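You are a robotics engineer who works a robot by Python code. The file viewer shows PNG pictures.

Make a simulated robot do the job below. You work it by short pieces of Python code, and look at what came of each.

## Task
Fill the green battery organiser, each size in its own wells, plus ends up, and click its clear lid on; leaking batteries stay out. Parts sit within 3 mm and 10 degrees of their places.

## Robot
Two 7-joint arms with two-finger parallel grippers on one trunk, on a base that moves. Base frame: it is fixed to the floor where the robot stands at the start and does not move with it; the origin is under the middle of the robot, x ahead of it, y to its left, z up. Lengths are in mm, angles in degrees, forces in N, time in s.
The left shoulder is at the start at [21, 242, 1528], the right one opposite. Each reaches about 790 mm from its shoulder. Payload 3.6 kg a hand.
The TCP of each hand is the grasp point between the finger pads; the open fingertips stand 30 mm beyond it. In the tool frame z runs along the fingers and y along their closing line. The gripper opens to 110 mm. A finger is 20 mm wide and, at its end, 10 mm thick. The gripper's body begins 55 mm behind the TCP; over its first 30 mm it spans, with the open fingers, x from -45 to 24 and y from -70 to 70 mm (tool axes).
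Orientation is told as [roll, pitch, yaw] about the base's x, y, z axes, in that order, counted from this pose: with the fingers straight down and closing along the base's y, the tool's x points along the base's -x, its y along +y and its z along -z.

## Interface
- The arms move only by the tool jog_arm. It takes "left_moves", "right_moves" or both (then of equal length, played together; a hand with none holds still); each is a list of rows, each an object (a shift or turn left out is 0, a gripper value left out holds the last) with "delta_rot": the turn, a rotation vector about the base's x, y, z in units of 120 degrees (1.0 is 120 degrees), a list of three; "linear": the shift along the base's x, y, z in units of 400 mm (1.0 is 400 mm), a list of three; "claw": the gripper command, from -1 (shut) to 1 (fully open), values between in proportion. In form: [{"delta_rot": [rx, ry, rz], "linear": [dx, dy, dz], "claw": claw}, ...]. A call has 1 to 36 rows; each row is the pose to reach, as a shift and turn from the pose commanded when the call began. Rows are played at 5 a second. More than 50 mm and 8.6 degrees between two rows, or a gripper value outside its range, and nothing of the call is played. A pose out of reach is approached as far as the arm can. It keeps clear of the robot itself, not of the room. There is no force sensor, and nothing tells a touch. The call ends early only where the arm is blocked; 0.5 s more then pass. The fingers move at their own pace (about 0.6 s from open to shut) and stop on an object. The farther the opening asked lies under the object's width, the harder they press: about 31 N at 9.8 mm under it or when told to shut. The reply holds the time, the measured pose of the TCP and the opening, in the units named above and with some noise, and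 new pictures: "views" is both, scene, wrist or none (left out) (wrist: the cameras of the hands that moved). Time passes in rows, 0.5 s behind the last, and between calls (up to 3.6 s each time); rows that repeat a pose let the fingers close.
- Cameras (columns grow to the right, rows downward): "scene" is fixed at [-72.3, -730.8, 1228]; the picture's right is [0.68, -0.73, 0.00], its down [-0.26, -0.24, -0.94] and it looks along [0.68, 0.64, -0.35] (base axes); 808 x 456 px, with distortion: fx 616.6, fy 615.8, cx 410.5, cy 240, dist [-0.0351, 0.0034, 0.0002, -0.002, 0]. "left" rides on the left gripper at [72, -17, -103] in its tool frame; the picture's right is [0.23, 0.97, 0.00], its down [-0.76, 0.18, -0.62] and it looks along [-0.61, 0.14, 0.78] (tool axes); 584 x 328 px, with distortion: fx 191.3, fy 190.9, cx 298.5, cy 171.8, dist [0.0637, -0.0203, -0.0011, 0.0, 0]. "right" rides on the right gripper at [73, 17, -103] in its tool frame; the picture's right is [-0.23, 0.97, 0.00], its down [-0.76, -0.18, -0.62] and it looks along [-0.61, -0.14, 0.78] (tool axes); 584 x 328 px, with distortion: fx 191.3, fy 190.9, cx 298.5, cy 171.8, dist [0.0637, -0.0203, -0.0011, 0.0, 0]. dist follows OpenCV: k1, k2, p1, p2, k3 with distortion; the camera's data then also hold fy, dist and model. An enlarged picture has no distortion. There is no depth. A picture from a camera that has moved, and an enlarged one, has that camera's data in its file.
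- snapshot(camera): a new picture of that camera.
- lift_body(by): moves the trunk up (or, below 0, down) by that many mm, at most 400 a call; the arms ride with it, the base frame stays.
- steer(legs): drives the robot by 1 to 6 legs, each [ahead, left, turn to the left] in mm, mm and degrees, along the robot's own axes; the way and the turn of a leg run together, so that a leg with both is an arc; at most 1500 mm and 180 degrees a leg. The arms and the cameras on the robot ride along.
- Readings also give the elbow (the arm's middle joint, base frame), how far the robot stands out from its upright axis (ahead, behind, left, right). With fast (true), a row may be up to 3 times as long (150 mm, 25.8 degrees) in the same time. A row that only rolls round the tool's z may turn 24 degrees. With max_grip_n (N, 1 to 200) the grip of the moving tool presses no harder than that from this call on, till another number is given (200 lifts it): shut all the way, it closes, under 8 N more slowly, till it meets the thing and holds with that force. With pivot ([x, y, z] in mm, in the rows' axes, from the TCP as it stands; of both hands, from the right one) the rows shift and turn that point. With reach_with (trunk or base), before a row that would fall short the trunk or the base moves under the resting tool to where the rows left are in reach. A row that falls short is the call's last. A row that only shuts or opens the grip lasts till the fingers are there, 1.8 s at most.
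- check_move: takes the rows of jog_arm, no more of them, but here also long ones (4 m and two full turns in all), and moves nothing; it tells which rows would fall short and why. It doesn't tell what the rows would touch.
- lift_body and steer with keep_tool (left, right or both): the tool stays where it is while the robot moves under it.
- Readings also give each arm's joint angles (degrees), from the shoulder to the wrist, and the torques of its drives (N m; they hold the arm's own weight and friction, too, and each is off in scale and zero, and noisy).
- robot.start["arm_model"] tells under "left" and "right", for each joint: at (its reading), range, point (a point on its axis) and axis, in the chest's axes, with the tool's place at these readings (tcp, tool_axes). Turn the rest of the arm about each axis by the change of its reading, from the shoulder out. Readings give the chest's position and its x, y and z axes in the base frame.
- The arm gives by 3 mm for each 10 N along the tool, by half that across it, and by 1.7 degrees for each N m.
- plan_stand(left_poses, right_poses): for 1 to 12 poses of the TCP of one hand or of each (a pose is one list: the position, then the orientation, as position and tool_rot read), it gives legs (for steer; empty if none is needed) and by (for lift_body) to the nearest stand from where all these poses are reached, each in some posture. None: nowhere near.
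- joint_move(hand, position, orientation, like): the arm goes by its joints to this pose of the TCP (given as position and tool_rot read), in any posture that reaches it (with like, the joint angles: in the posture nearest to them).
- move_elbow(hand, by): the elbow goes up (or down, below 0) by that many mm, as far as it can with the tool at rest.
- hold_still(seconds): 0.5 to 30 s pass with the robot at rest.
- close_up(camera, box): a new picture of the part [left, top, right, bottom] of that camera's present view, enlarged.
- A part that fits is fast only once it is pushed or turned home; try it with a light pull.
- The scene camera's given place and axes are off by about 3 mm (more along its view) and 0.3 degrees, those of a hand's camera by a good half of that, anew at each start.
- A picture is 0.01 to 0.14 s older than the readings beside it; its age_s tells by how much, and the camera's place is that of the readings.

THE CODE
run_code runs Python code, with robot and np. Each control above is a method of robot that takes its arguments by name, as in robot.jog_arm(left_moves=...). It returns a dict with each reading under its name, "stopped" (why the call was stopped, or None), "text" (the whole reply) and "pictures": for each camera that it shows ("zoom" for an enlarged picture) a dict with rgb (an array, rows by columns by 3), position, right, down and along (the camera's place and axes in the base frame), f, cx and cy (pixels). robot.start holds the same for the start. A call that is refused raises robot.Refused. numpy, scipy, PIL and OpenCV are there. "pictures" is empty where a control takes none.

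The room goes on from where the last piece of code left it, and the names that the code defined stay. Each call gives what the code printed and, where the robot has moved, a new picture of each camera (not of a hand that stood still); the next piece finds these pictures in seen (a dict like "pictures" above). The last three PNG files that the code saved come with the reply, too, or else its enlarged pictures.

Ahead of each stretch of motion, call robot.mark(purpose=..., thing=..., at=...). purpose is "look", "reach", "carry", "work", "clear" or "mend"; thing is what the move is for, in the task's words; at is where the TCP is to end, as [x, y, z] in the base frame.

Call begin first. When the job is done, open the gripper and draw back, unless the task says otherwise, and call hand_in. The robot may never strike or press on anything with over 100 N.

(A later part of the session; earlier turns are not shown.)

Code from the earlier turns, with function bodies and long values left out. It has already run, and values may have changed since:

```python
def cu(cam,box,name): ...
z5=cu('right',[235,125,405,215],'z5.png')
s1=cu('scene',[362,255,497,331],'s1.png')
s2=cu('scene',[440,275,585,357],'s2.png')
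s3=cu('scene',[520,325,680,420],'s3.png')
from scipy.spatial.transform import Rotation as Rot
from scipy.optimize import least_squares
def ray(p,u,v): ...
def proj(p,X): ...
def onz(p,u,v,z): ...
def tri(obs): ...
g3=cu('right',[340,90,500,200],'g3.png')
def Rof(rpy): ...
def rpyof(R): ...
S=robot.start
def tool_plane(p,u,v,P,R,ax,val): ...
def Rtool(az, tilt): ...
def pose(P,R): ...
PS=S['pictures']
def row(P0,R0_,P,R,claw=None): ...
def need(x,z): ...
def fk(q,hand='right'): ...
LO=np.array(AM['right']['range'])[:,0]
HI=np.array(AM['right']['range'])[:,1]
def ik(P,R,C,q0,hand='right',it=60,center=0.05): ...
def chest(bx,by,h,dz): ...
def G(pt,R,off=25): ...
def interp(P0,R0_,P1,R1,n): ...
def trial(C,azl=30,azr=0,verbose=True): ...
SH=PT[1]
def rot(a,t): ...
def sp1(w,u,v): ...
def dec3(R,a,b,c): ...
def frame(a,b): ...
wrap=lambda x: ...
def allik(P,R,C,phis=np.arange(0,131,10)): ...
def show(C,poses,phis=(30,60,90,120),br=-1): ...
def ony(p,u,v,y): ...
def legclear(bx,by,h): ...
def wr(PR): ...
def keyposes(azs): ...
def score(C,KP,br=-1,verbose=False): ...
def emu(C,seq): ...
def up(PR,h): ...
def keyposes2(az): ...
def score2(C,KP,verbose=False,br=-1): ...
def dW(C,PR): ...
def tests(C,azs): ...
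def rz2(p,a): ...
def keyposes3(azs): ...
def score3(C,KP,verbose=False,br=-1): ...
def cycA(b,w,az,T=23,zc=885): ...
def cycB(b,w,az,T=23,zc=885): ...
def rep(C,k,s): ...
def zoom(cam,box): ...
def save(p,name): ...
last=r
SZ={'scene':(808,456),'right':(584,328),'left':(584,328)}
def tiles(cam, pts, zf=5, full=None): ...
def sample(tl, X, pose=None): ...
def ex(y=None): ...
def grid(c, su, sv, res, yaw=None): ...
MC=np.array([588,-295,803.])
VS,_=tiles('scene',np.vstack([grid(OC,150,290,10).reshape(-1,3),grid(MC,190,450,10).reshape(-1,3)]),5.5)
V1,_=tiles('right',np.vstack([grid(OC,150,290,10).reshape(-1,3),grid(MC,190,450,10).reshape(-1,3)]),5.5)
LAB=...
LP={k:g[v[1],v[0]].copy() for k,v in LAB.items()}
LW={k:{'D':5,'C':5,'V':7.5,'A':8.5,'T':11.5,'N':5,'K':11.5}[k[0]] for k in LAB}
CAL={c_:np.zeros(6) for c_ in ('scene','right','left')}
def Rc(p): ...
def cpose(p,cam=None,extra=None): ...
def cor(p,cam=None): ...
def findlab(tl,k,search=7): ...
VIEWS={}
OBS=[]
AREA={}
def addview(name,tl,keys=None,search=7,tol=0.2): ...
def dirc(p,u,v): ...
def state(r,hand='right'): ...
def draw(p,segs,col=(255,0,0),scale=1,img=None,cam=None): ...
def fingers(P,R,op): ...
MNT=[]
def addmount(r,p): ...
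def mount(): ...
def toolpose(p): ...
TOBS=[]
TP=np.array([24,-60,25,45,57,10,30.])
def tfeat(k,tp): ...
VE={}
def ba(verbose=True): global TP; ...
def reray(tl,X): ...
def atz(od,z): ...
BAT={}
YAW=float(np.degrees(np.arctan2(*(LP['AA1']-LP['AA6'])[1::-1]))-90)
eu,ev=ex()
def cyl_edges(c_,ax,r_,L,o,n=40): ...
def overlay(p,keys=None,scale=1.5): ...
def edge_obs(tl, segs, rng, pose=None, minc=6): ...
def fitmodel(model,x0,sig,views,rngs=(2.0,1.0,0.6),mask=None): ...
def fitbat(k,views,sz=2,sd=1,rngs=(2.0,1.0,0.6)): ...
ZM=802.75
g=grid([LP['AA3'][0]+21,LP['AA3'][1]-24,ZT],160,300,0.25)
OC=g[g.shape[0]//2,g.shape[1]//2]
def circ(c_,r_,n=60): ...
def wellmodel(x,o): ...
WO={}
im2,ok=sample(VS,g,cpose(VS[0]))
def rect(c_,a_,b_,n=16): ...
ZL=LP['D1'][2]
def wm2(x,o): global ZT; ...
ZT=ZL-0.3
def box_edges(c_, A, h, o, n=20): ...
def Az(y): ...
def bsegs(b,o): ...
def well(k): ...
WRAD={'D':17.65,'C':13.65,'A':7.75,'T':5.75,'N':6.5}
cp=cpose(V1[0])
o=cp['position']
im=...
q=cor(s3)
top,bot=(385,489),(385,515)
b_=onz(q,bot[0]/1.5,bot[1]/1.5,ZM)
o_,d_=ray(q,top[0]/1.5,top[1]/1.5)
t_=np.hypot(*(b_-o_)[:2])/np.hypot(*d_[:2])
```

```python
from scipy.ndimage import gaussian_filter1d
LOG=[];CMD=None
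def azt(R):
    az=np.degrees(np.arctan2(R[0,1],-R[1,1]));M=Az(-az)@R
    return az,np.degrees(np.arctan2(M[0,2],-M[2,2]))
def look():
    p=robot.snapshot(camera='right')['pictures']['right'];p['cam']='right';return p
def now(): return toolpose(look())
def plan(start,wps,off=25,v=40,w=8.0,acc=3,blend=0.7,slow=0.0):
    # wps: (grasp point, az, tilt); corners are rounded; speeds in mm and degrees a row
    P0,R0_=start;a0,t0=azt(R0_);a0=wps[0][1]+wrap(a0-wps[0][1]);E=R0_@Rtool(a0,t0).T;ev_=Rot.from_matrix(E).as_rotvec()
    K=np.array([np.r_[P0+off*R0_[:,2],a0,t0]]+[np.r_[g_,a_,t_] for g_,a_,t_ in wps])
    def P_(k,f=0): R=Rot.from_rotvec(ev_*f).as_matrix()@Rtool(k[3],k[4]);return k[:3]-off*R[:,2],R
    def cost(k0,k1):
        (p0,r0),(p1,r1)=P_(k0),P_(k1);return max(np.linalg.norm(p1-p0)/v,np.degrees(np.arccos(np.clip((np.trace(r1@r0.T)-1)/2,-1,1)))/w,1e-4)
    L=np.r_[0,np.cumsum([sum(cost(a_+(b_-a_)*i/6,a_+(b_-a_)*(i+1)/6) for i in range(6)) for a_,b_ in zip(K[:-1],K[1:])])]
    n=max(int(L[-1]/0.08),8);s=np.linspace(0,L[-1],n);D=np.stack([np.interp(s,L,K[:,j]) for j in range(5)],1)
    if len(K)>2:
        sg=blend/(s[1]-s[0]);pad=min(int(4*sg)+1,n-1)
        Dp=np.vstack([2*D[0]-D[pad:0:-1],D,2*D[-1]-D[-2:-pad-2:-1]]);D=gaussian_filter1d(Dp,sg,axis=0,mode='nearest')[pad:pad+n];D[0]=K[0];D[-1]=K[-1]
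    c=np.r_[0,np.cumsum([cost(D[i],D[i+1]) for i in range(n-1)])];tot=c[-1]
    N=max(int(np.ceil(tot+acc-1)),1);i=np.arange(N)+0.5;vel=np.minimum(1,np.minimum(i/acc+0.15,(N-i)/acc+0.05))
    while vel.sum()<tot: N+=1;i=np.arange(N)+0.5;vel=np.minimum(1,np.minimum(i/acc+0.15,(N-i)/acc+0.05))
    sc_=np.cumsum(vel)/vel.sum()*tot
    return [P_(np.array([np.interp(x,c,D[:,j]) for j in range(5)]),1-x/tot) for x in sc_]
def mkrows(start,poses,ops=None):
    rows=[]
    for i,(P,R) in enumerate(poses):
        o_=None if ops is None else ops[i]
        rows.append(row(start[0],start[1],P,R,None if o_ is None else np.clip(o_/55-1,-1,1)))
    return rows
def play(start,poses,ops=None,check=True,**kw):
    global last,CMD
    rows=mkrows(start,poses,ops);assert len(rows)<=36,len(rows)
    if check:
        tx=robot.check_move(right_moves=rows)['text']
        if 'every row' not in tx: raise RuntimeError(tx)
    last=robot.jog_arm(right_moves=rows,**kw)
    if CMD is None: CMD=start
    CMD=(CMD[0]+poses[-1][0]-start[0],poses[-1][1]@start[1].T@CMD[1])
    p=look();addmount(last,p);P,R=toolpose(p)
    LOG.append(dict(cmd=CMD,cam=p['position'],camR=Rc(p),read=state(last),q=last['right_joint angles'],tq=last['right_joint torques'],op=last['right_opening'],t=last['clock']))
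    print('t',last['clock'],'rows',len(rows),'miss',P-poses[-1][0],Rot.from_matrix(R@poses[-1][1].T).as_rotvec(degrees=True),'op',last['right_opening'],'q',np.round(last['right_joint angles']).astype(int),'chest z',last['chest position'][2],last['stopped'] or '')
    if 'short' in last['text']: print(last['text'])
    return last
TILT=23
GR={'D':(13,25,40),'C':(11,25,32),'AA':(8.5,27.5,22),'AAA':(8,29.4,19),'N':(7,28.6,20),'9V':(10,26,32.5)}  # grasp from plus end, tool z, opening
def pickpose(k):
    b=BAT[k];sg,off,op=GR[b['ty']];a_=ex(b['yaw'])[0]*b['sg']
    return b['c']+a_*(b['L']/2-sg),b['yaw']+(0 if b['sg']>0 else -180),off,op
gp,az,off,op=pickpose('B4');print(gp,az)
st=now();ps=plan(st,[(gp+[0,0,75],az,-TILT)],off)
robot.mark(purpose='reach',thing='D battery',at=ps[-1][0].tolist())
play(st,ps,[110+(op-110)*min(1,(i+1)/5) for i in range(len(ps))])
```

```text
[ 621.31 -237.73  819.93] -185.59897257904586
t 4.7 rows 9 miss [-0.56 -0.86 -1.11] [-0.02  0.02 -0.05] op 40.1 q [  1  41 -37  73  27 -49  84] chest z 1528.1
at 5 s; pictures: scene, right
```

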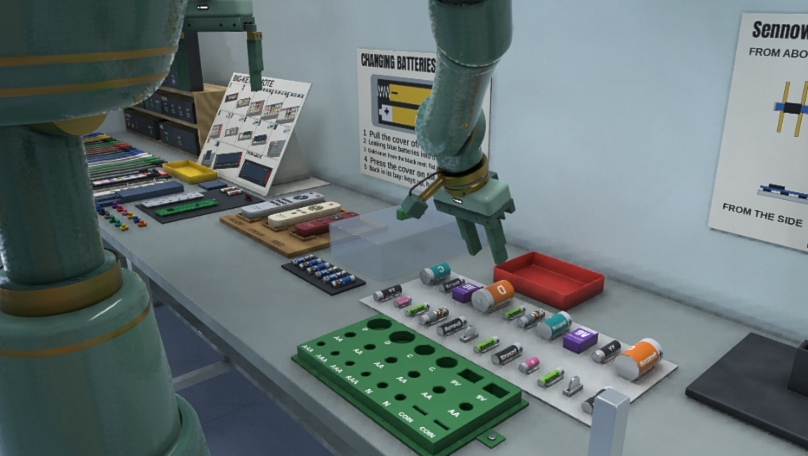

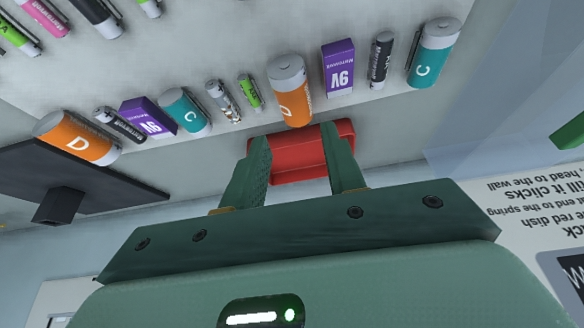

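```python
def bpts(keys): return np.vstack([np.vstack(bsegs(BAT[k],look()['position'])) for k in keys])
V2,_=tiles('right',bpts(['B2','B3','B4','B5']),3.5)
robot.mark(purpose='reach',thing='D battery',at=now()[0].tolist())
b4=now()
last=robot.lift_body(by=-275,keep_tool='right');print(last['text']);CMD=None
print(now()[0]-b4[0])
V3,_=tiles('right',bpts(['B2','B3','B4','B5']),3.5)
for k in ('B2','B4','B5'):
    for vs_ in ([V2],[V3],[VS,V1,V2,V3]): print(k,fitbat(k,vs_,sz=0.05 if len(vs_)==1 else 2,sd=0.1)[0]-np.r_[BAT[k]['c'],BAT[k]['yaw'],BAT[k]['r'],BAT[k]['L']])
```

```text
clock: 9.3
left_position: [428.1, 129.4, 875.6]
left_tool_rot: [0.0, 0.0, 30.1]
left_opening: 109.8
left_joint angles: [36.8, 2.7, -61.1, 98.3, 85.5, -141.6, 123.1]
left_joint torques: [10.74, -4.64, 3.32, 4.48, -0.08, 0.13, -0.03]
left_elbow: [197.1, 290.1, 993.9]
right_position: [610.8, -238.3, 916.3]
right_tool_rot: [0.1, -23.1, -5.7]
right_opening: 40.1
right_joint angles: [-16.3, 93.9, -17.9, 131.5, 56.3, -69.7, 117.9]
right_joint torques: [4.49, 10.11, 5.22, 1.13, -0.24, -0.24, -0.02]
right_elbow: [463.1, -463.2, 1254.4]
trunk travel left (down, up): [-366.0, 397.0]
robot x, y, heading: [113.8, -24.4, 30.2]
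stands out: [407.0, 320.0, 308.0, 622.0]
chest position: [145.3, -8.1, 1253.9]
chest axes: [[0.8614, 0.4989, -0.0947], [-0.5012, 0.8653, 0.0002], [0.0821, 0.0473, 0.9955]]
[ 1.5   1.25 -0.08]
B2 [-1.56 -0.54 -0.   -0.25 -0.02 -0.07]
B2 [-0.94  0.45 -0.   -0.03 -0.01 -0.1 ]
B2 [-0.86  0.12 -0.    0.14 -0.04 -0.01]
B4 [-1.49 -0.13 -0.01 -0.09 -0.04 -0.11]
B4 [-0.83  0.67 -0.   -0.   -0.02 -0.08]
B4 [-0.2  -0.15  0.11 -0.05 -0.04 -0.03]
B5 [-0.65 -1.12  0.   -0.08  0.06 -0.  ]
B5 [-0.   -0.33  0.    0.03  0.06 -0.01]
B5 [-0.37 -0.23  0.2   0.08  0.06 -0.07]
at 9 s; pictures: scene, left, 228_zoom.png, 229_zoom.png, 230_zoom.png
```

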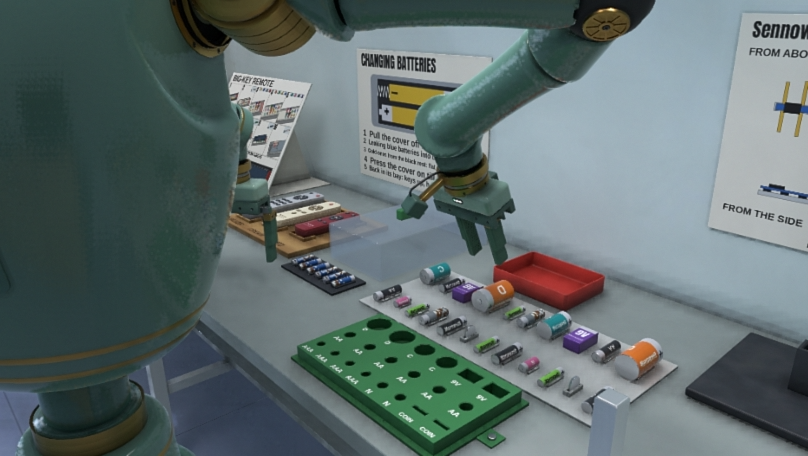

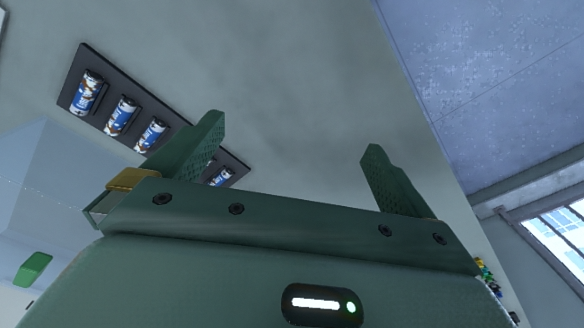

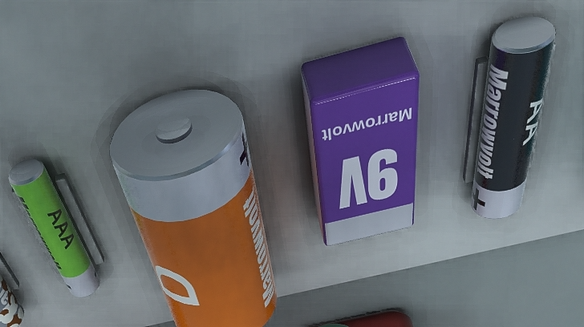

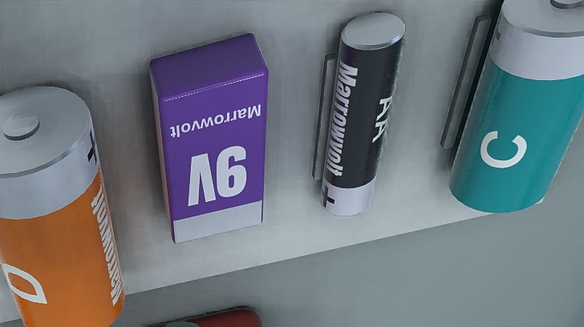

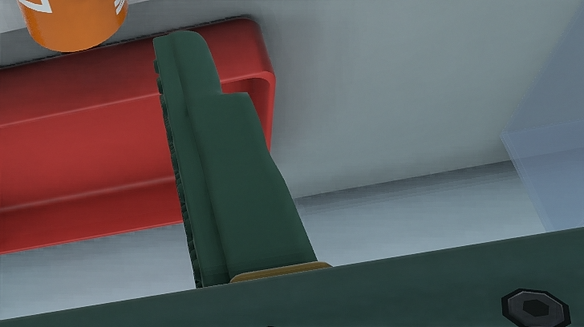

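```python
addmount(last,look())
print(np.array([m_[0] for m_ in MNT]));print(np.array([Rot.from_matrix(m_[1]).as_rotvec(degrees=True) for m_ in MNT]))
Mtxt=np.array([[-0.23,0.97,0],[-0.76,-0.18,-0.62],[-0.61,-0.14,0.78]]).T;print(Rot.from_matrix(Mtxt).as_rotvec(degrees=True))
t_,M=mount();print('true cam in tool',t_+M@CAL['right'][:3])
import inspect
print(robot.start['text'][:1500])
```

```text
[[  74.23   13.68 -103.19]
 [  72.22   15.28 -104.2 ]
 [  73.3    16.85 -103.1 ]
 [  71.55   17.1  -103.44]]
[[-27.64 -34.59  98.8 ]
 [-27.42 -34.52  98.77]
 [-27.29 -34.53  98.68]
 [-27.44 -34.4   98.68]]
[-27.49 -34.55  98.89]
true cam in tool [  71.11   20.22 -101.66]
clock: 0.0
left_position: [347.2, -23.4, 1149.7]
left_tool_rot: [0.0, 0.1, 0.1]
left_opening: 109.8
left_joint angles: [22.8, -7.9, -44.0, 91.8, 72.1, -149.0, 109.1]
left_joint torques: [10.86, -6.65, 1.03, 5.08, 0.03, 0.06, 0.02]
left_elbow: [158.2, 179.8, 1254.8]
right_position: [192.1, -290.2, 1048.4]
right_tool_rot: [-0.1, 0.1, 0.2]
right_opening: 109.9
right_joint angles: [-4.5, 59.8, -47.9, 122.8, 57.6, -85.3, 80.0]
right_joint torques: [3.46, 7.46, 3.45, 4.0, 0.03, 0.01, 0.0]
right_elbow: [25.0, -500.7, 1351.7]
trunk travel left (down, up): [-641.0, 122.0]
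robot x, y, heading: [1.9, -0.8, 0.1]
stands out: [402.0, 296.0, 302.0, 576.0]
chest position: [0.9, -0.6, 1527.2]
chest axes: [[1.0, 0.0, -0.0037], [0.0, 1.0, 0.0002], [0.0037, -0.0002, 1.0]]
at 9 s; pictures: none, as the robot has not moved
```

```python
def mount(): return np.array([73,17,-103.2]),Rot.from_matrix([m_[1] for m_ in MNT[:12]]).mean().as_matrix()
def setview(tl,r_,prior=None):
    # average the camera's reported pose with the TCP reading (their noise is independent)
    t_,M=mount();P,R=state(r_);p=tl[0];R2=Rot.from_matrix([Rc(p),R@M]).mean().as_matrix()
    pos=(p['position']+P+R2@M.T@t_)/2
    for q in tl: q.update(position=pos,right=R2[:,0],down=R2[:,1],along=R2[:,2])
R1read=dict(right_position=[427.1,-179.9,1047.5],right_tool_rot=[-0.1,0.1,30.3])
R2read=dict(right_position=LOG[0]['read'][0],right_tool_rot=rpyof(LOG[0]['read'][1]))
setview(V1,R1read);setview([z5,g3],S);setview(V2,R2read);setview(V3,last)
SIZE={'AA':(7.2,48.0),'AAA':(5.2,42.3),'N':(6.0,27.7),'C':(13.05,47.6),'D':(17.1,59.2)}
for k,b in BAT.items():
    if b['ty'] in SIZE: b['r'],b['L']=SIZE[b['ty']];b['yaw']=YAW;b['c'][2]=ZM+b['r']
def vpose(name): return cpose(VIEWS[name],extra=VE.get(name))
def batobs(tl,k,cp,rngs=(2.0,1.0,0.5),minq=0.7,minn=60):
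    b=BAT[k];d=b['c']-cp['position'];d/=np.linalg.norm(d);a1=np.cross(d,[0,0,1.]);a1/=np.linalg.norm(a1);a2=np.cross(d,a1)
    try: x,q=fitmodel(lambda x,o:bsegs({**b,'c':b['c']+x[0]*a1+x[1]*a2+x[2]*d},o),[0,0,0],[4,4,1.5],[(tl,cp)],rngs)
    except ValueError: return None
    if q[0]<minn or q[1]<minq: return None
    v=Rc(cp).T@(b['c']+x[0]*a1+x[1]*a2+x[2]*d-cp['position']);return v/np.linalg.norm(v)
def addbats(name,tl,keys):
    VIEWS.setdefault(name,tl[0]);OBS[:]=[o for o in OBS if not(o[0]==name and o[1] in BAT)];n=[]
    for k in keys:
        d=batobs(tl,k,vpose(name))
        if d is not None: OBS.append((name,k,d));n.append(k)
    print(name,n)
CYL=[k for k in BAT if BAT[k]['ty'] in SIZE and k not in('F4','B6')]
def ba(verbose=True):
    global TP,ZM,ZL,ZT,YAW,eu,ev
    keys=list(LP)+CYL;vs=[v for v in VIEWS if VIEWS[v]['cam']=='right'];cams=['scene','right'];t_,M=mount()
    ki={k:i for i,k in enumerate(keys)};vl=['S']+vs;vi={v:i for i,v in enumerate(vl)};ob=[o for o in OBS if o[0] in vi]
    ov=np.array([vi[o[0]] for o in ob]);ok=np.array([ki[o[1]] for o in ob]);od=np.array([o[2] for o in ob]);sg=np.array([0.08 if o[1] in LP else 0.2 for o in ob])
    VR=np.array([Rc(VIEWS[v]) for v in vl]);VP=np.array([VIEWS[v]['position'] for v in vl]);isb=np.array([k in BAT for k in keys]);rad=np.array([BAT[k]['r'] if k in BAT else 0 for k in keys])
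    def unpack(x):
        cal={c_:x[6*i:6*i+6] for i,c_ in enumerate(cams)};o=12
        pts=np.c_[x[o+2:o+2+2*len(keys)].reshape(-1,2),np.where(isb,x[o+1]+rad,x[o])];o+=2+2*len(keys)
        return cal,pts,x[o:o+7],{v:x[o+7+6*i:o+13+6*i] for i,v in enumerate(vs)}
    p0=np.concatenate([(LP[k] if k in LP else BAT[k]['c'])[:2] for k in keys])
    def res(x,raw=False):
        cal,pts,tp,ve=unpack(x)
        E=np.array([cal[VIEWS[v]['cam']]+ve.get(v,0) for v in vl])
        Pp=VP+np.einsum('nij,nj->ni',VR,E[:,:3]);Rp=VR@Rot.from_rotvec(E[:,3:],degrees=True).as_matrix()
        X=np.einsum('nji,nj->ni',Rp[ov],pts[ok]-Pp[ov]);r1=(X-od*(X*od).sum(1)[:,None])/sg[:,None]
        tm=t_+M@cal['right'][:3];Mm=M@Rot.from_rotvec(cal['right'][3:],degrees=True).as_matrix();r2=[]
        for cam,v,k,d,s_ in TOBS:
            X=Mm.T@(tfeat(k,tp)-tm)
            if cam=='scene': X=Rp[0].T@(Rp[vi[v]]@X+Pp[vi[v]]-Pp[0])
            r2.append((X-d*(X@d))/s_)
        if raw: return r1,np.array(r2)
        out=[r1.ravel(),np.ravel(r2),(tp[5:]-[10,30])/0.4,cal['scene']/[3,3,6,.3,.3,.3],cal['right']/[1.8,1.8,2.5,.18,.18,.18],(pts[:,:2].ravel()-p0)/20]
        out+= [e/[.6,.6,.6,.06,.06,.06] for e in ve.values()]
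        return np.concatenate(out)
    x0=np.r_[np.concatenate([CAL[c_] for c_ in cams]),ZL,ZM,p0,TP,np.concatenate([VE.get(v,np.zeros(6)) for v in vs])]
    s=least_squares(res,x0,loss='soft_l1',f_scale=2.5)
    cal,pts,TP,ve=unpack(s.x);CAL.update(cal);VE.update(ve)
    sh=np.mean([pts[i]-BAT[k]['c'] for i,k in enumerate(keys) if k in BAT],0)
    for k in BAT:
        if k not in CYL: BAT[k]['c']=BAT[k]['c']+sh
    for i,k in enumerate(keys):
        if k in LP: LP[k]=pts[i]
        else: BAT[k]['c']=pts[i]
    ZL,ZM=s.x[12:14];ZT=ZL-0.3
    YAW=float(np.degrees(np.arctan2(*(LP['AA1']-LP['AA6'])[1::-1]))-90);eu,ev=ex()
    sd=np.sqrt(np.diag(np.linalg.inv(s.jac.T@s.jac)))
    if verbose:
        for i,c_ in enumerate(cams): print(c_,CAL[c_],'sd',sd[6*i:6*i+6])
        print('ZL,ZM',s.x[12:14],'D1',LP['D1'],'yaw',round(YAW,2),'sd',sd[12:16],'tool',TP);r1,r2=res(s.x,True)
        for v in vl[-6:]:
            e=(np.linalg.norm(r1,axis=1)*sg)[ov==vi[v]]
            if len(e): print(v,len(e),'rms',np.sqrt(np.mean(e**2)).round(2),'max',np.max(e).round(2),ve.get(v))
        if verbose>1: print('tool',[round(float(np.linalg.norm(r_)*f[4]),2) for r_,f in zip(r2,TOBS)])
addbats('S',VS,CYL);addbats('R1',V1,CYL);addbats('R2',V2,['B1','B2','B4','B5']);addbats('R3',V3,['B1','B2','B4','B5'])
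ba(2)
```

```text
S ['F1', 'F2', 'F3', 'F5', 'F7', 'F8', 'F9', 'F10', 'F12', 'B1', 'B2', 'B4', 'B5', 'B7', 'B9', 'B10']
R1 ['F1', 'F2', 'F3', 'F5', 'F7', 'F8', 'F9', 'F10', 'F12', 'B1', 'B2', 'B4', 'B7', 'B9', 'B10']
R2 ['B1', 'B2', 'B4', 'B5']
R3 ['B1', 'B2', 'B4', 'B5']
scene [ 1.23 -0.64 -2.11  0.3  -0.02  0.24] sd [0.95 0.63 1.42 0.03 0.07 0.03]
right [ 2.4  -0.04  2.12  0.09  0.1  -0.07] sd [0.12 0.32 0.48 0.06 0.05 0.05]
ZL,ZM [820.4  803.11] D1 [ 431.74 -174.64  820.4 ] yaw -5.71 sd [0.66 0.68 0.45 0.37] tool [ 23.71 -64.15  25.34  46.16  56.01   9.75  30.06]
S 36 rms 0.06 max 0.13 None
R1 25 rms 0.05 max 0.12 [-0.04 -0.44 -0.33  0.06 -0.04  0.07]
R0 19 rms 0.04 max 0.07 [ 0.11 -0.26  0.36 -0.02  0.02 -0.05]
R2 4 rms 0.04 max 0.05 [ 0.29  0.06 -0.09 -0.    0.02 -0.  ]
R3 4 rms 0.03 max 0.04 [ 0.07  0.48  0.23 -0.02  0.    0.  ]
tool [0.03, 0.04, 0.05, 0.06, 0.14, 0.14, 0.19, 0.17, 0.17, 0.18, 0.12, 0.16, 0.72, 0.94, 0.47, 0.14, 0.18, 0.23, 0.11, 0.25, 0.23]
at 9 s; pictures: none, as the robot has not moved
```

```python
def tpose(p,ve):
    R=Rc(p);R2=R@Rot.from_rotvec(ve[3:],degrees=True).as_matrix()
    return toolpose({'position':p['position']+R@ve[:3],'right':R2[:,0],'down':R2[:,1],'along':R2[:,2]})
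for b in BAT.values():
    if b['ty']!='coin': b['yaw']=YAW
HERE=tpose(VIEWS['R3'],VE['R3']);print(HERE[0],azt(HERE[1]))
gp,az,off,op=pickpose('B4')
ps=plan(HERE,[(gp,az,-TILT)],off,v=28)
robot.mark(purpose='reach',thing='D battery',at=ps[-1][0].tolist())
play(HERE,ps+[ps[-1]]*2,[op]*(len(ps)+1)+[0])
def hand_zoom(box=(200,60,400,190)): return zoom('right',box)
def scene_zoom(X,w=135):
    uv=proj(PS['scene'],X)[0];h=w*456/808;l=np.clip(uv[0]-w/2,0,808-w);t_=np.clip(uv[1]-h/2,0,456-h);return zoom('scene',[l,t_,l+w,t_+h])
a=scene_zoom(gp+[0,0,10]);b=hand_zoom();save(draw(a,fingers(*ps[-1],34.2)+bsegs(BAT['B4'],cpose(a)['position'])),'a.png');save(b,'b.png')
```

```text
[ 611.86 -238.36  917.01] (np.float64(174.38650140241313), np.float64(-23.086870901273))
t 12.0 rows 8 miss [-2.33  0.08 -0.4 ] [0.07 0.09 0.03] op 32.9 q [-14  73 -21 122  48 -74 107] chest z 1253.9
at 12 s; pictures: scene, right, a.png, b.png
```

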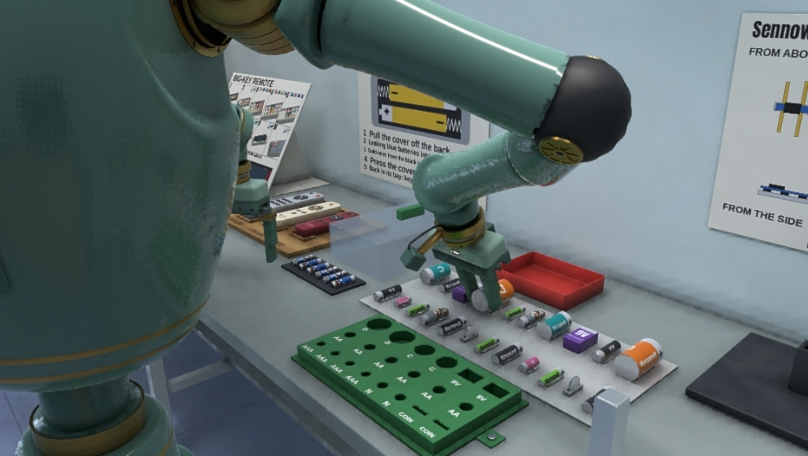

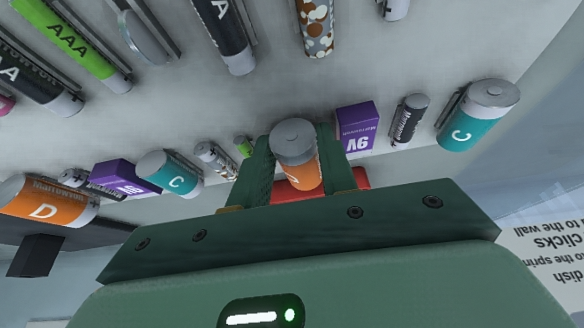

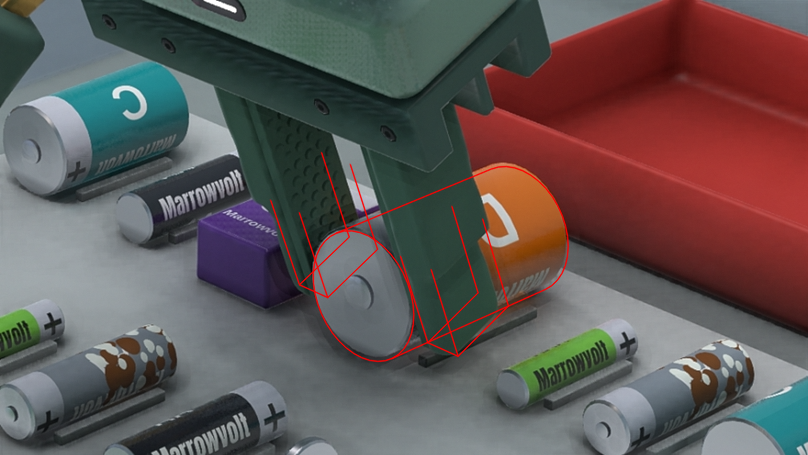

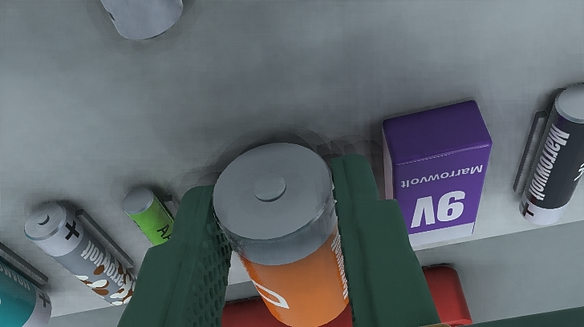

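```python
GONE=set();NV=[3];TL={}
def visible(p,X,hand,op,margin=8):
    # rough test: in the picture and not behind the gripper's body or fingers
    X=np.atleast_2d(X);cp=cpose(p);q={**p,**cp};W,H=SZ['right'];Y=X-cp['position'];dep=Y@cp['along']
    ok=(dep>15)&(np.hypot(Y@cp['right'],Y@cp['down'])<1.7*dep);uv=proj(q,X)
    ok&=(uv[:,0]>margin)&(uv[:,0]<W-margin)&(uv[:,1]>margin)&(uv[:,1]<H-margin)
    P,R=hand;o=R.T@(cp['position']-P);T=(X-P)@R
    for s in np.linspace(0.05,1,60):
        Z=o+(T-o)*s
        ok&=~((Z[:,0]<26)&(Z[:,0]>-46)&(np.abs(Z[:,1])<62)&(Z[:,2]<-52))
        ok&=~((np.abs(Z[:,0])<11.5)&(np.abs(Z[:,1])>op/2-0.5)&(np.abs(Z[:,1])<op/2+np.where(Z[:,2]<2,17,12))&(Z[:,2]<31)&(Z[:,2]>-55))
    return ok
def labpts(k): return np.array([LP[k]+a_*eu*5.5+b_*ev*LW[k] for a_ in (-1,0,1) for b_ in (-1,0,1)])
def solveview(name):
    p=VIEWS[name];ob=[o for o in OBS if o[0]==name];R=Rc(p)
    X0=np.array([LP[o[1]] if o[1] in LP else BAT[o[1]]['c'] for o in ob]);od=np.array([o[2] for o in ob]);sg=np.array([0.08 if o[1] in LP else 0.2 for o in ob])
    def res(e):
        E=CAL['right']+e;X=(X0-p['position']-R@E[:3])@(R@Rot.from_rotvec(E[3:],degrees=True).as_matrix())
        return np.r_[((X-od*(X*od).sum(1)[:,None])/sg[:,None]).ravel(),e/[.6,.6,.6,.06,.06,.06]]
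    s=least_squares(res,np.zeros(6),loss='soft_l1',f_scale=2.5);VE[name]=s.x
    return np.linalg.norm(res(s.x)[:-6].reshape(-1,3),axis=1)*sg,np.sqrt(np.diag(np.linalg.inv(s.jac.T@s.jac)))[:3]
def loc(extra=None,full=False,nlab=8,nbat=6,skip=(),zf=3.5):
    global HERE
    NV[0]+=1;name='R%d'%NV[0];p=look();hand=toolpose(p);op=last['right_opening'];o=p['position']
    labs=sorted([k for k in LP if k not in skip and visible(p,labpts(k),hand,op).all()],key=lambda k:np.linalg.norm(LP[k]-o))[:nlab]
    bats=sorted([k for k in CYL if k not in GONE and k not in skip and visible(p,np.vstack(bsegs(BAT[k],o))[::4],hand,op).mean()>0.8],key=lambda k:np.linalg.norm(BAT[k]['c']-o))[:nbat]
    pts=[labpts(k) for k in labs]+[np.vstack(bsegs(BAT[k],o))[::4] for k in bats]+([] if extra is None else [extra])
    tl,_=tiles('right',np.vstack(pts),zf);setview(tl,last);VIEWS[name]=tl[0];TL['last']=tl
    for k in labs:
        f=findlab(tl,k,2.5)
        if f is not None and abs(f[1]/AREA[k]-1)<0.15: OBS.append((name,k,f[0]))
    for k in bats:
        d=batobs(tl,k,cpose(tl[0]))
        if d is not None: OBS.append((name,k,d))
    got=[o_[1] for o_ in OBS if o_[0]==name]
    if got: e,sd=solveview(name)
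    else: VE[name]=np.zeros(6);e=np.zeros(0);sd=0
    if full: ba()
    HERE=tpose(VIEWS[name],VE[name]);TL['pose']=vpose(name);TL['name']=name
    if not full:
        OBS[:]=[o_ for o_ in OBS if o_[0]!=name];VIEWS.pop(name)
    print(name,len(tl),'tiles',got,'res',e,'ve',VE[name],'sd',sd)
    if LOG: LOG[-1]['true']=HERE
    return HERE
GONE.add('B4')
loc(extra=np.vstack(bsegs(BAT['B4'],look()['position'])),full=True)
print('hand',HERE[0],azt(HERE[1]),'aim',ps[-1][0])
b=BAT['B4'];HELD=dict(k='B4',ty='D',r=b['r'],L=b['L'],c=HERE[1].T@(b['c']-HERE[0]),ax=HERE[1].T@ex(b['yaw'])[0]*b['sg']);print(HELD)
```

```text
scene [ 0.99 -0.71 -0.94  0.3  -0.02  0.24] sd [0.93 0.61 1.31 0.03 0.06 0.03]
right [ 2.36 -0.08  2.36  0.09  0.12 -0.08] sd [0.12 0.32 0.47 0.06 0.05 0.05]
ZL,ZM [820.86 803.6 ] D1 [ 431.54 -174.64  820.86] yaw -5.71 sd [0.6  0.6  0.43 0.34] tool [ 23.68 -64.    25.3   46.08  55.92   9.74  30.06]
S 36 rms 0.06 max 0.13 None
R1 25 rms 0.06 max 0.13 [ 0.03 -0.53 -0.53  0.05 -0.05  0.08]
R0 19 rms 0.04 max 0.07 [ 0.24 -0.11  0.39 -0.03  0.02 -0.03]
R2 4 rms 0.06 max 0.07 [ 0.32  0.05 -0.43  0.01  0.02 -0.  ]
R3 4 rms 0.04 max 0.07 [ 0.1   0.47 -0.11 -0.01  0.01  0.  ]
R4 4 rms 0.08 max 0.11 [-0.25 -0.07  0.93 -0.    0.01 -0.05]
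R4 5 tiles ['B2', 'B1', 'B7', 'B9'] res [0.09 0.1  0.07 0.18] ve [-0.25 -0.07  0.93 -0.    0.01 -0.05] sd [0.26 0.19 0.17]
hand [ 608.55 -238.23  843.28] (np.float64(174.36443585452002), np.float64(-22.8998497055778)) aim [ 610.54 -238.84  843.22]
{'k': 'B4', 'ty': 'D', 'r': 17.1, 'L': 59.2, 'c': array([-16.89,  -0.35,  31.65]), 'ax': array([ 0.92,  0.  , -0.39])}
at 12 s; pictures: 244_zoom.png, 245_zoom.png, 246_zoom.png
```

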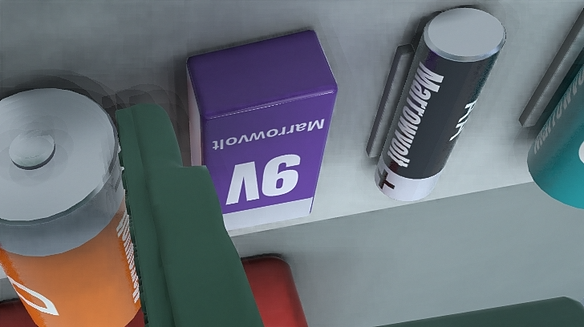

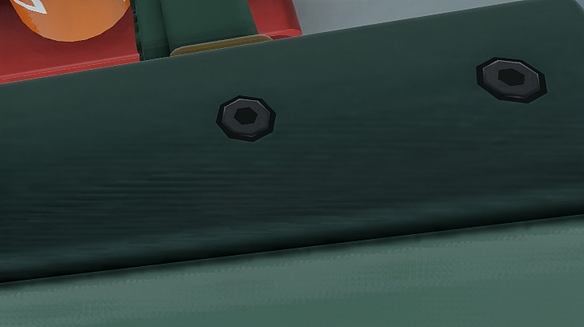

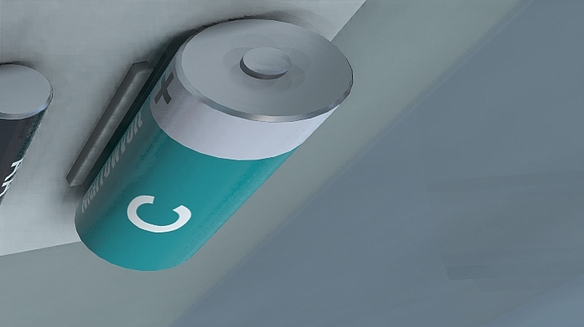

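```python
PLACED={}
def boxpts(lo,hi,step=5):
    ax_=[np.linspace(l,h,max(2,int(np.ceil((h-l)/step))+1)) for l,h in zip(lo,hi)];G_=np.stack(np.meshgrid(*ax_,indexing='ij'),-1).reshape(-1,3)
    return G_[((G_==lo)|(G_==hi)).any(1)]
def handpts(op):
    out={}
    out['finger']=np.vstack([boxpts([-10,op/2,0],[10,op/2+10.5,30],2.5)*[1,s,1] for s in (1,-1)]+[boxpts([-11,op/2,-55],[11,op/2+16,0],4)*[1,s,1] for s in (1,-1)])
    out['body']=boxpts([-45,-64,-100],[25,64,-55],6)
    out['cam']=boxpts([64,0,-128],[100,36,-90],6)
    tt=np.linspace(0,2*np.pi,24);out['wrist']=np.vstack([np.c_[46*np.cos(tt),46*np.sin(tt),0*tt+z] for z in range(-100,-236,-15)])
    return out
def sdbox(X,c_,h,yaw=None):
    Y=np.abs((X-c_)@Az(YAW if yaw is None else yaw))-h;return np.linalg.norm(np.maximum(Y,0),axis=1)+np.minimum(Y.max(1),0)
def sdcyl(X,c_,ax,r_,L):
    Y=X-c_;a_=Y@ax;d=np.c_[np.linalg.norm(Y-a_[:,None]*ax,axis=1)-r_,np.abs(a_)-L/2];return np.linalg.norm(np.maximum(d,0),axis=1)+np.minimum(d.max(1),0)
def obstacles(skip=()):
    oc=(well('D1')+well('V2'))/2-eu*44.5;oc=np.r_[oc[:2],ZT-10]+ev*1.8
    O={'table':lambda X:np.where(X@eu>(np.array([338,0,0])@eu)-5,X[:,2]-ZM,99),'org':lambda X:sdbox(X,oc,[71,131,10]),
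       'dish':lambda X:sdbox(X,np.array([778,-240,815.]),[90,110,15]),'post':lambda X:sdbox(X,np.array([331,-580,870.]),[30,30,85]),
       'lid':lambda X:sdbox(X,np.array([712,10,840.]),[140,80,50]),'left':lambda X:sdbox(X,np.array([428,130,last['left_position'][2]+100]),[50,75,130],30)}
    for k,b in BAT.items():
        if k in GONE or k in skip: continue
        O[k]=(lambda X,b=b:sdbox(X,b['c'],b['h']+[1.5,.5,.3])) if b['ty']=='9V' else (lambda X,b=b:sdcyl(X,b['c'],ex(b['yaw'])[b['ty']=='coin'],b['r'],b['L']+(2 if b['ty']!='coin' else 0)))
    for w,(ty,r_,L,zb) in PLACED.items():
        if w in skip: continue
        c_=np.r_[well(w)[:2],zb+L/2]
        O[w]=(lambda X,c_=c_,L=L:sdbox(X,c_,[8.75,13.25,L/2])) if ty=='9V' else (lambda X,c_=c_:sdbox(X,c_,[1.6,10,10])) if ty=='coin' else (lambda X,c_=c_,r_=r_,L=L:sdcyl(X,c_,np.array([0,0,1.]),r_,L))
    return {k:f for k,f in O.items() if k not in skip}
def heldpts(H):
    a_=H['ax'];a1=np.array([0,1.,0]);a2=np.cross(a_,a1);tt=np.linspace(0,2*np.pi,20)
    ring=H['r']*(np.cos(tt)[:,None]*a1+np.sin(tt)[:,None]*a2) if H['ty']!='9V' else np.array([sa*13.25*a1+sb*8.75*a2 for sa in(-1,0,1) for sb in (-1,0,1)])
    return np.vstack([H['c']+s*a_+ring for s in np.linspace(-H['L']/2,H['L']/2,8)])
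def shoulder(): return np.array(last['chest position'])+np.array(last['chest axes']).T@SH
def audit(start,poses,ops,held=None,skip=(),lim=8):
    O=obstacles(skip);seq=[start]+list(poses);worst={};sh=shoulder();ds=[np.linalg.norm(wr(p)-sh) for p in seq]
    for i in range(len(poses)):
        hp=handpts(ops[i] if np.ndim(ops) else ops)
        if held is not None: hp['held']=heldpts(held)
        for P,R in interp(*seq[i],*seq[i+1],3):
            for part,pt in hp.items():
                X=P+pt@R.T
                for k,f in O.items():
                    d=f(X).min()
                    if d<lim and d<worst.get((part,k),(99,))[0]: worst[part,k]=(round(float(d),1),i+1)
    print('rows',len(poses),'d',int(min(ds)),int(max(ds)),'close:',worst)
    return worst,min(ds),max(ds)
def placepose(H,w,az,h,tilt=None):
    # hand pose that puts the held cell upright with its foot h above the organiser's top, over well w
    R=Rtool(az,90-TILT if tilt is None else tilt);a_=R@H['ax'];rv=np.cross(a_,[0,0,1.]);R=Rot.from_rotvec(rv).as_matrix()@R
    foot=H['c']-H['ax']*H['L']/2
    return well(w)+[0,0,h]-R@foot,R
def wp(PR,off,ref):
    a_,t_=azt(PR[1]);return PR[0]+off*PR[1][:,2],ref+wrap(a_-ref),t_
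HELD['c'][1]=0
g0,a0,t0=wp(HERE,25,174);hv=wp(placepose(HELD,'D1',25,7),25,385)
wps=[(g0+[0,0,48],a0,t0),(np.array([590,-255,878.]),270,5),(np.array([555,-255,884.]),355,48),(np.array([500,-215,884.]),378,66),(hv[0]+[0,0,8],hv[1],hv[2]),hv]
ps=plan(HERE,wps,25,w=8.3);audit(HERE,ps,33,HELD);print(shoulder())
print(robot.check_move(right_moves=mkrows(HERE,ps[:36]))['text'])
```

```text
rows 32 d 250 354 close: {('finger', 'B3'): (7.2, 1), ('held', 'table'): (4.1, 1), ('held', 'org'): (7.0, 32)}
[ 283.29 -207.14 1252.29]
right hand would fall short: row 26, 27, 28 (row 26: the arm would meet the robot's body; short by 1.0 mm and 30.0 degrees; another posture of the arm reaches the last pose; with reach_with the robot looks for a place from which the rows are in reach)
at 12 s; pictures: scene
```

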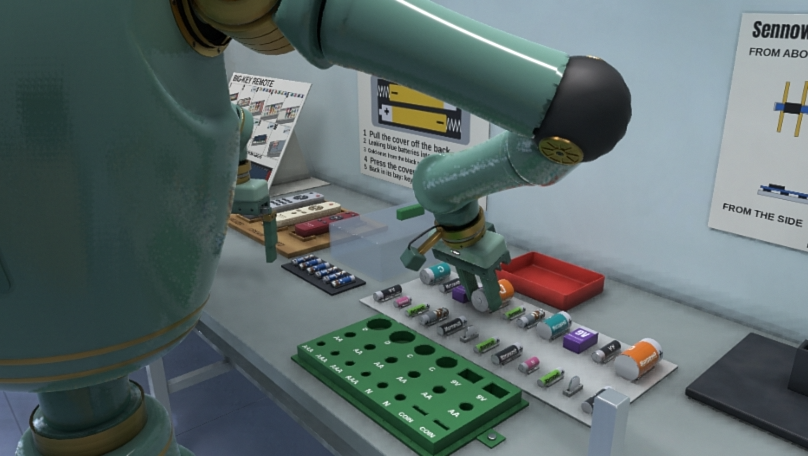

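```python
def chestnow(): return np.array(last['chest position']),Rot.from_matrix(np.array(last['chest axes']).T).as_matrix()
def chest_at(z):
    f=(1528-z)/274.1;Rz=Az(30.2)
    return np.array([118.2,-22.3,0])+np.array([27.1,14.2,0])*f**1.3+[0,0,z],Rz@Rot.from_euler('y',0.3+5.1*f**1.3,degrees=True).as_matrix()
def emu2(C,seq):
    Cn=chestnow();M=Cn[1]@C[1].T
    tx=robot.check_move(right_moves=[row(*HERE,Cn[0]+M@(P-C[0]),M@R) for P,R in seq])['text']
    return tx[:150].replace('right hand would fall short:','').replace('(1 is at the shoulder)','')
def W(g_,a_,t_,off=25): return G(g_,Rtool(a_,t_),off)
for z in (1299,1319):
    C=chest_at(z);print(z,C[0]+C[1]@SH)
    for azp in (25,40):
        s=[W(g0+[0,0,z-1254],a0,t0),W([595,-255,878],270,5),W([565,-255,882],355,50),W([510,-215,882],360+azp-8,66),up(placepose(HELD,'D1',azp,7),8),placepose(HELD,'D1',azp,-16),up(placepose(HELD,'D1',azp,-16),25),
           W([500,-260,882],360+azp-8,66),W([565,-330,882],355,45),W([630,-485,860],354,-21),W([630,-485,820],354,-21),W([630,-485,870],354,-21),W([565,-330,882],355,50),W([500,-260,882],360+azp-8,66),placepose(HELD,'D2',40,7),placepose(HELD,'D2',40,-16)]
        print(azp,[int(dW(C,p)) for p in s],emu2(C,s))
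```

```text
1299 [ 278.08 -209.8  1297.81]
25 [348, 378, 305, 337, 334, 365, 340, 347, 315, 565, 583, 561, 321, 347, 368, 389]  row 3, 4, 9, 10 (row 3: the arm would meet the robot's body; short by 9.0 mm and 48.0 degrees; another posture of the arm
40 [348, 378, 305, 352, 345, 374, 350, 366, 315, 565, 583, 561, 321, 366, 368, 389]  row 3, 4, 9, 10, 13, 14 (row 3: the arm would meet the robot's body; short by 9.0 mm and 48.0 degrees; another posture of
1319 [ 275.68 -211.06 1317.96]
25 [350, 391, 324, 356, 354, 385, 360, 366, 332, 575, 594, 571, 339, 366, 386, 408]  row 3, 4, 9, 10, 13, 14 (row 3: the arm would meet the robot's body; short by 8.0 mm and 42.0 degrees; another posture of
40 [350, 391, 324, 371, 364, 394, 370, 384, 332, 575, 594, 571, 339, 384, 386, 408]  row 3, 4, 9, 10, 13, 14 (row 3: the arm would meet the robot's body; short by 8.0 mm and 42.0 degrees; another posture of
at 12 s; pictures: scene
```

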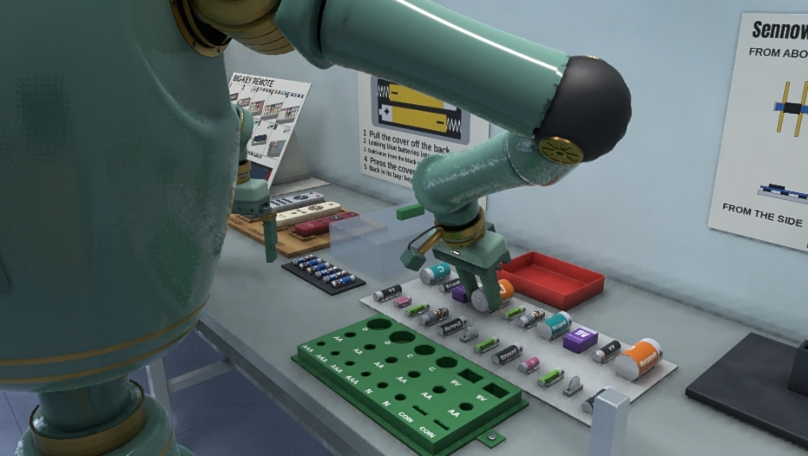

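```python
def track(q0,C,seq,start,n=3,wj=None,pull=None):
    q=np.array(q0,float);out=[];prev=start;Wj=np.diag(np.ones(7) if wj is None else wj)
    for PR in seq:
        m_=max(n,int(np.linalg.norm(PR[0]-prev[0])/12),int(np.degrees(np.linalg.norm(Rot.from_matrix(PR[1]@prev[1].T).as_rotvec()))/3))
        for P,R in interp(*prev,*PR,m_):
            Pl=C[1].T@(P-C[0]);Rl=C[1].T@R
            for it in range(2):
                p,r_,pts,axs=fk(q);e=np.r_[(Pl-p)/200,Rot.from_matrix(Rl@r_.T).as_rotvec()]
                J=np.vstack([np.cross(axs,p-pts).T/200,axs.T]);Ji=Wj@J.T@np.linalg.inv(J@Wj@J.T+1e-5*np.eye(6))
                q=np.clip(q+np.degrees(Ji@e),LO,HI)
        out.append(q.copy());prev=PR
    return np.array(out)
def selfd(q):
    p,r_,pts,axs=fk(q);cam=p+handpts(20)['cam']@r_.T;w=pts[5];f=-axs[4]
    t_=np.clip((cam-w)@f,40,280);dc=np.linalg.norm(cam-w-t_[:,None]*f,axis=1).min()
    n=(w-SH)/np.linalg.norm(w-SH);o_=np.array([0,-1.,0]);o_-=n*(n@o_);o_/=np.linalg.norm(o_);e=pts[3]-SH
    return int(dc),int(np.degrees(np.arctan2(e@o_,e@np.cross(n,o_)))),w.round(0)
# does minimum-norm tracking explain the moves made so far?
Cs=(np.array([118.2,-22.3,1528.0]),Az(30.2)@Rot.from_euler('y',0.3,degrees=True).as_matrix())
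print(track([-4.4,59.8,-47.9,122.8,57.8,-85.4,80],Cs,[LOG[0]['cmd']],state(R1read))[-1],LOG[0]['q'])
print(track([-16.3,93.9,-17.9,131.5,56.3,-69.7,117.9],chestnow(),[HERE],tpose(VIEWS['R3'],VE['R3']))[-1],LOG[1]['q'])
Q=track(last['right_joint angles'],chestnow(),ps,HERE)
for i in range(0,len(Q),2): print(i+1,Q[i].round(0),selfd(Q[i]))
```

```text
[  1.2   41.97 -38.33  72.61  27.08 -48.88  85.39] [0.6, 41.3, -36.9, 72.6, 27.0, -49.1, 84.3]
[-13.74  72.55 -20.68 121.55  48.08 -74.91 106.84] [-13.5, 73.3, -21.3, 121.8, 48.0, -74.5, 107.4]
1 [-14.  76. -20. 123.  50. -75. 108.] (107, 74, array([ 245., -389., -201.]))
3 [-19.  93. -18. 128.  54. -60. 103.] (111, 92, array([ 240., -405., -161.]))
5 [-22. 101. -20. 125.  59. -46.  82.] (110, 102, array([ 244., -427., -153.]))
7 [-28. 108. -17. 122.  69. -36.  58.] (109, 111, array([ 254., -441., -147.]))
9 [-35. 117. -14. 120.  80. -29.  35.] (110, 122, array([ 266., -445., -142.]))
11 [-39. 123. -12. 119.  89. -28.  16.] (109, 129, array([ 277., -441., -138.]))
13 [-41. 127. -11. 120.  90. -31.   5.] (107, 133, array([ 284., -429., -136.]))
15 [-45. 131.  -8. 122.  84. -36.   3.] (105, 137, array([ 285., -406., -136.]))
17 [-49. 135.  -5. 126.  73. -44.   9.] (101, 141, array([ 277., -375., -142.]))
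19 [-53. 138.  -3. 132.  63. -56.  16.] (95, 142, array([ 256., -346., -152.]))
21 [-59. 141.  -2. 137.  53. -71.  24.] (87, 144, array([ 223., -324., -166.]))
23 [-66. 142.  -2. 141.  45. -89.  31.] (76, 145, array([ 186., -315., -181.]))
25 [ -66.  138.   -4.  143.   37. -112.   35.] (59, 141, array([ 168., -319., -179.]))
27 [ -66.  125.   -2.  144.   27. -139.   32.] (25, 127, array([ 156., -324., -182.]))
29 [ -66.  111.   -3.  144.   10. -164.   33.] (26, 112, array([ 133., -335., -192.]))
31 [  32.  -23.  130.  141. -158.  133. -152.] (84, -132, array([ -21., -363., -221.]))
at 12 s; pictures: none, as the robot has not moved
```

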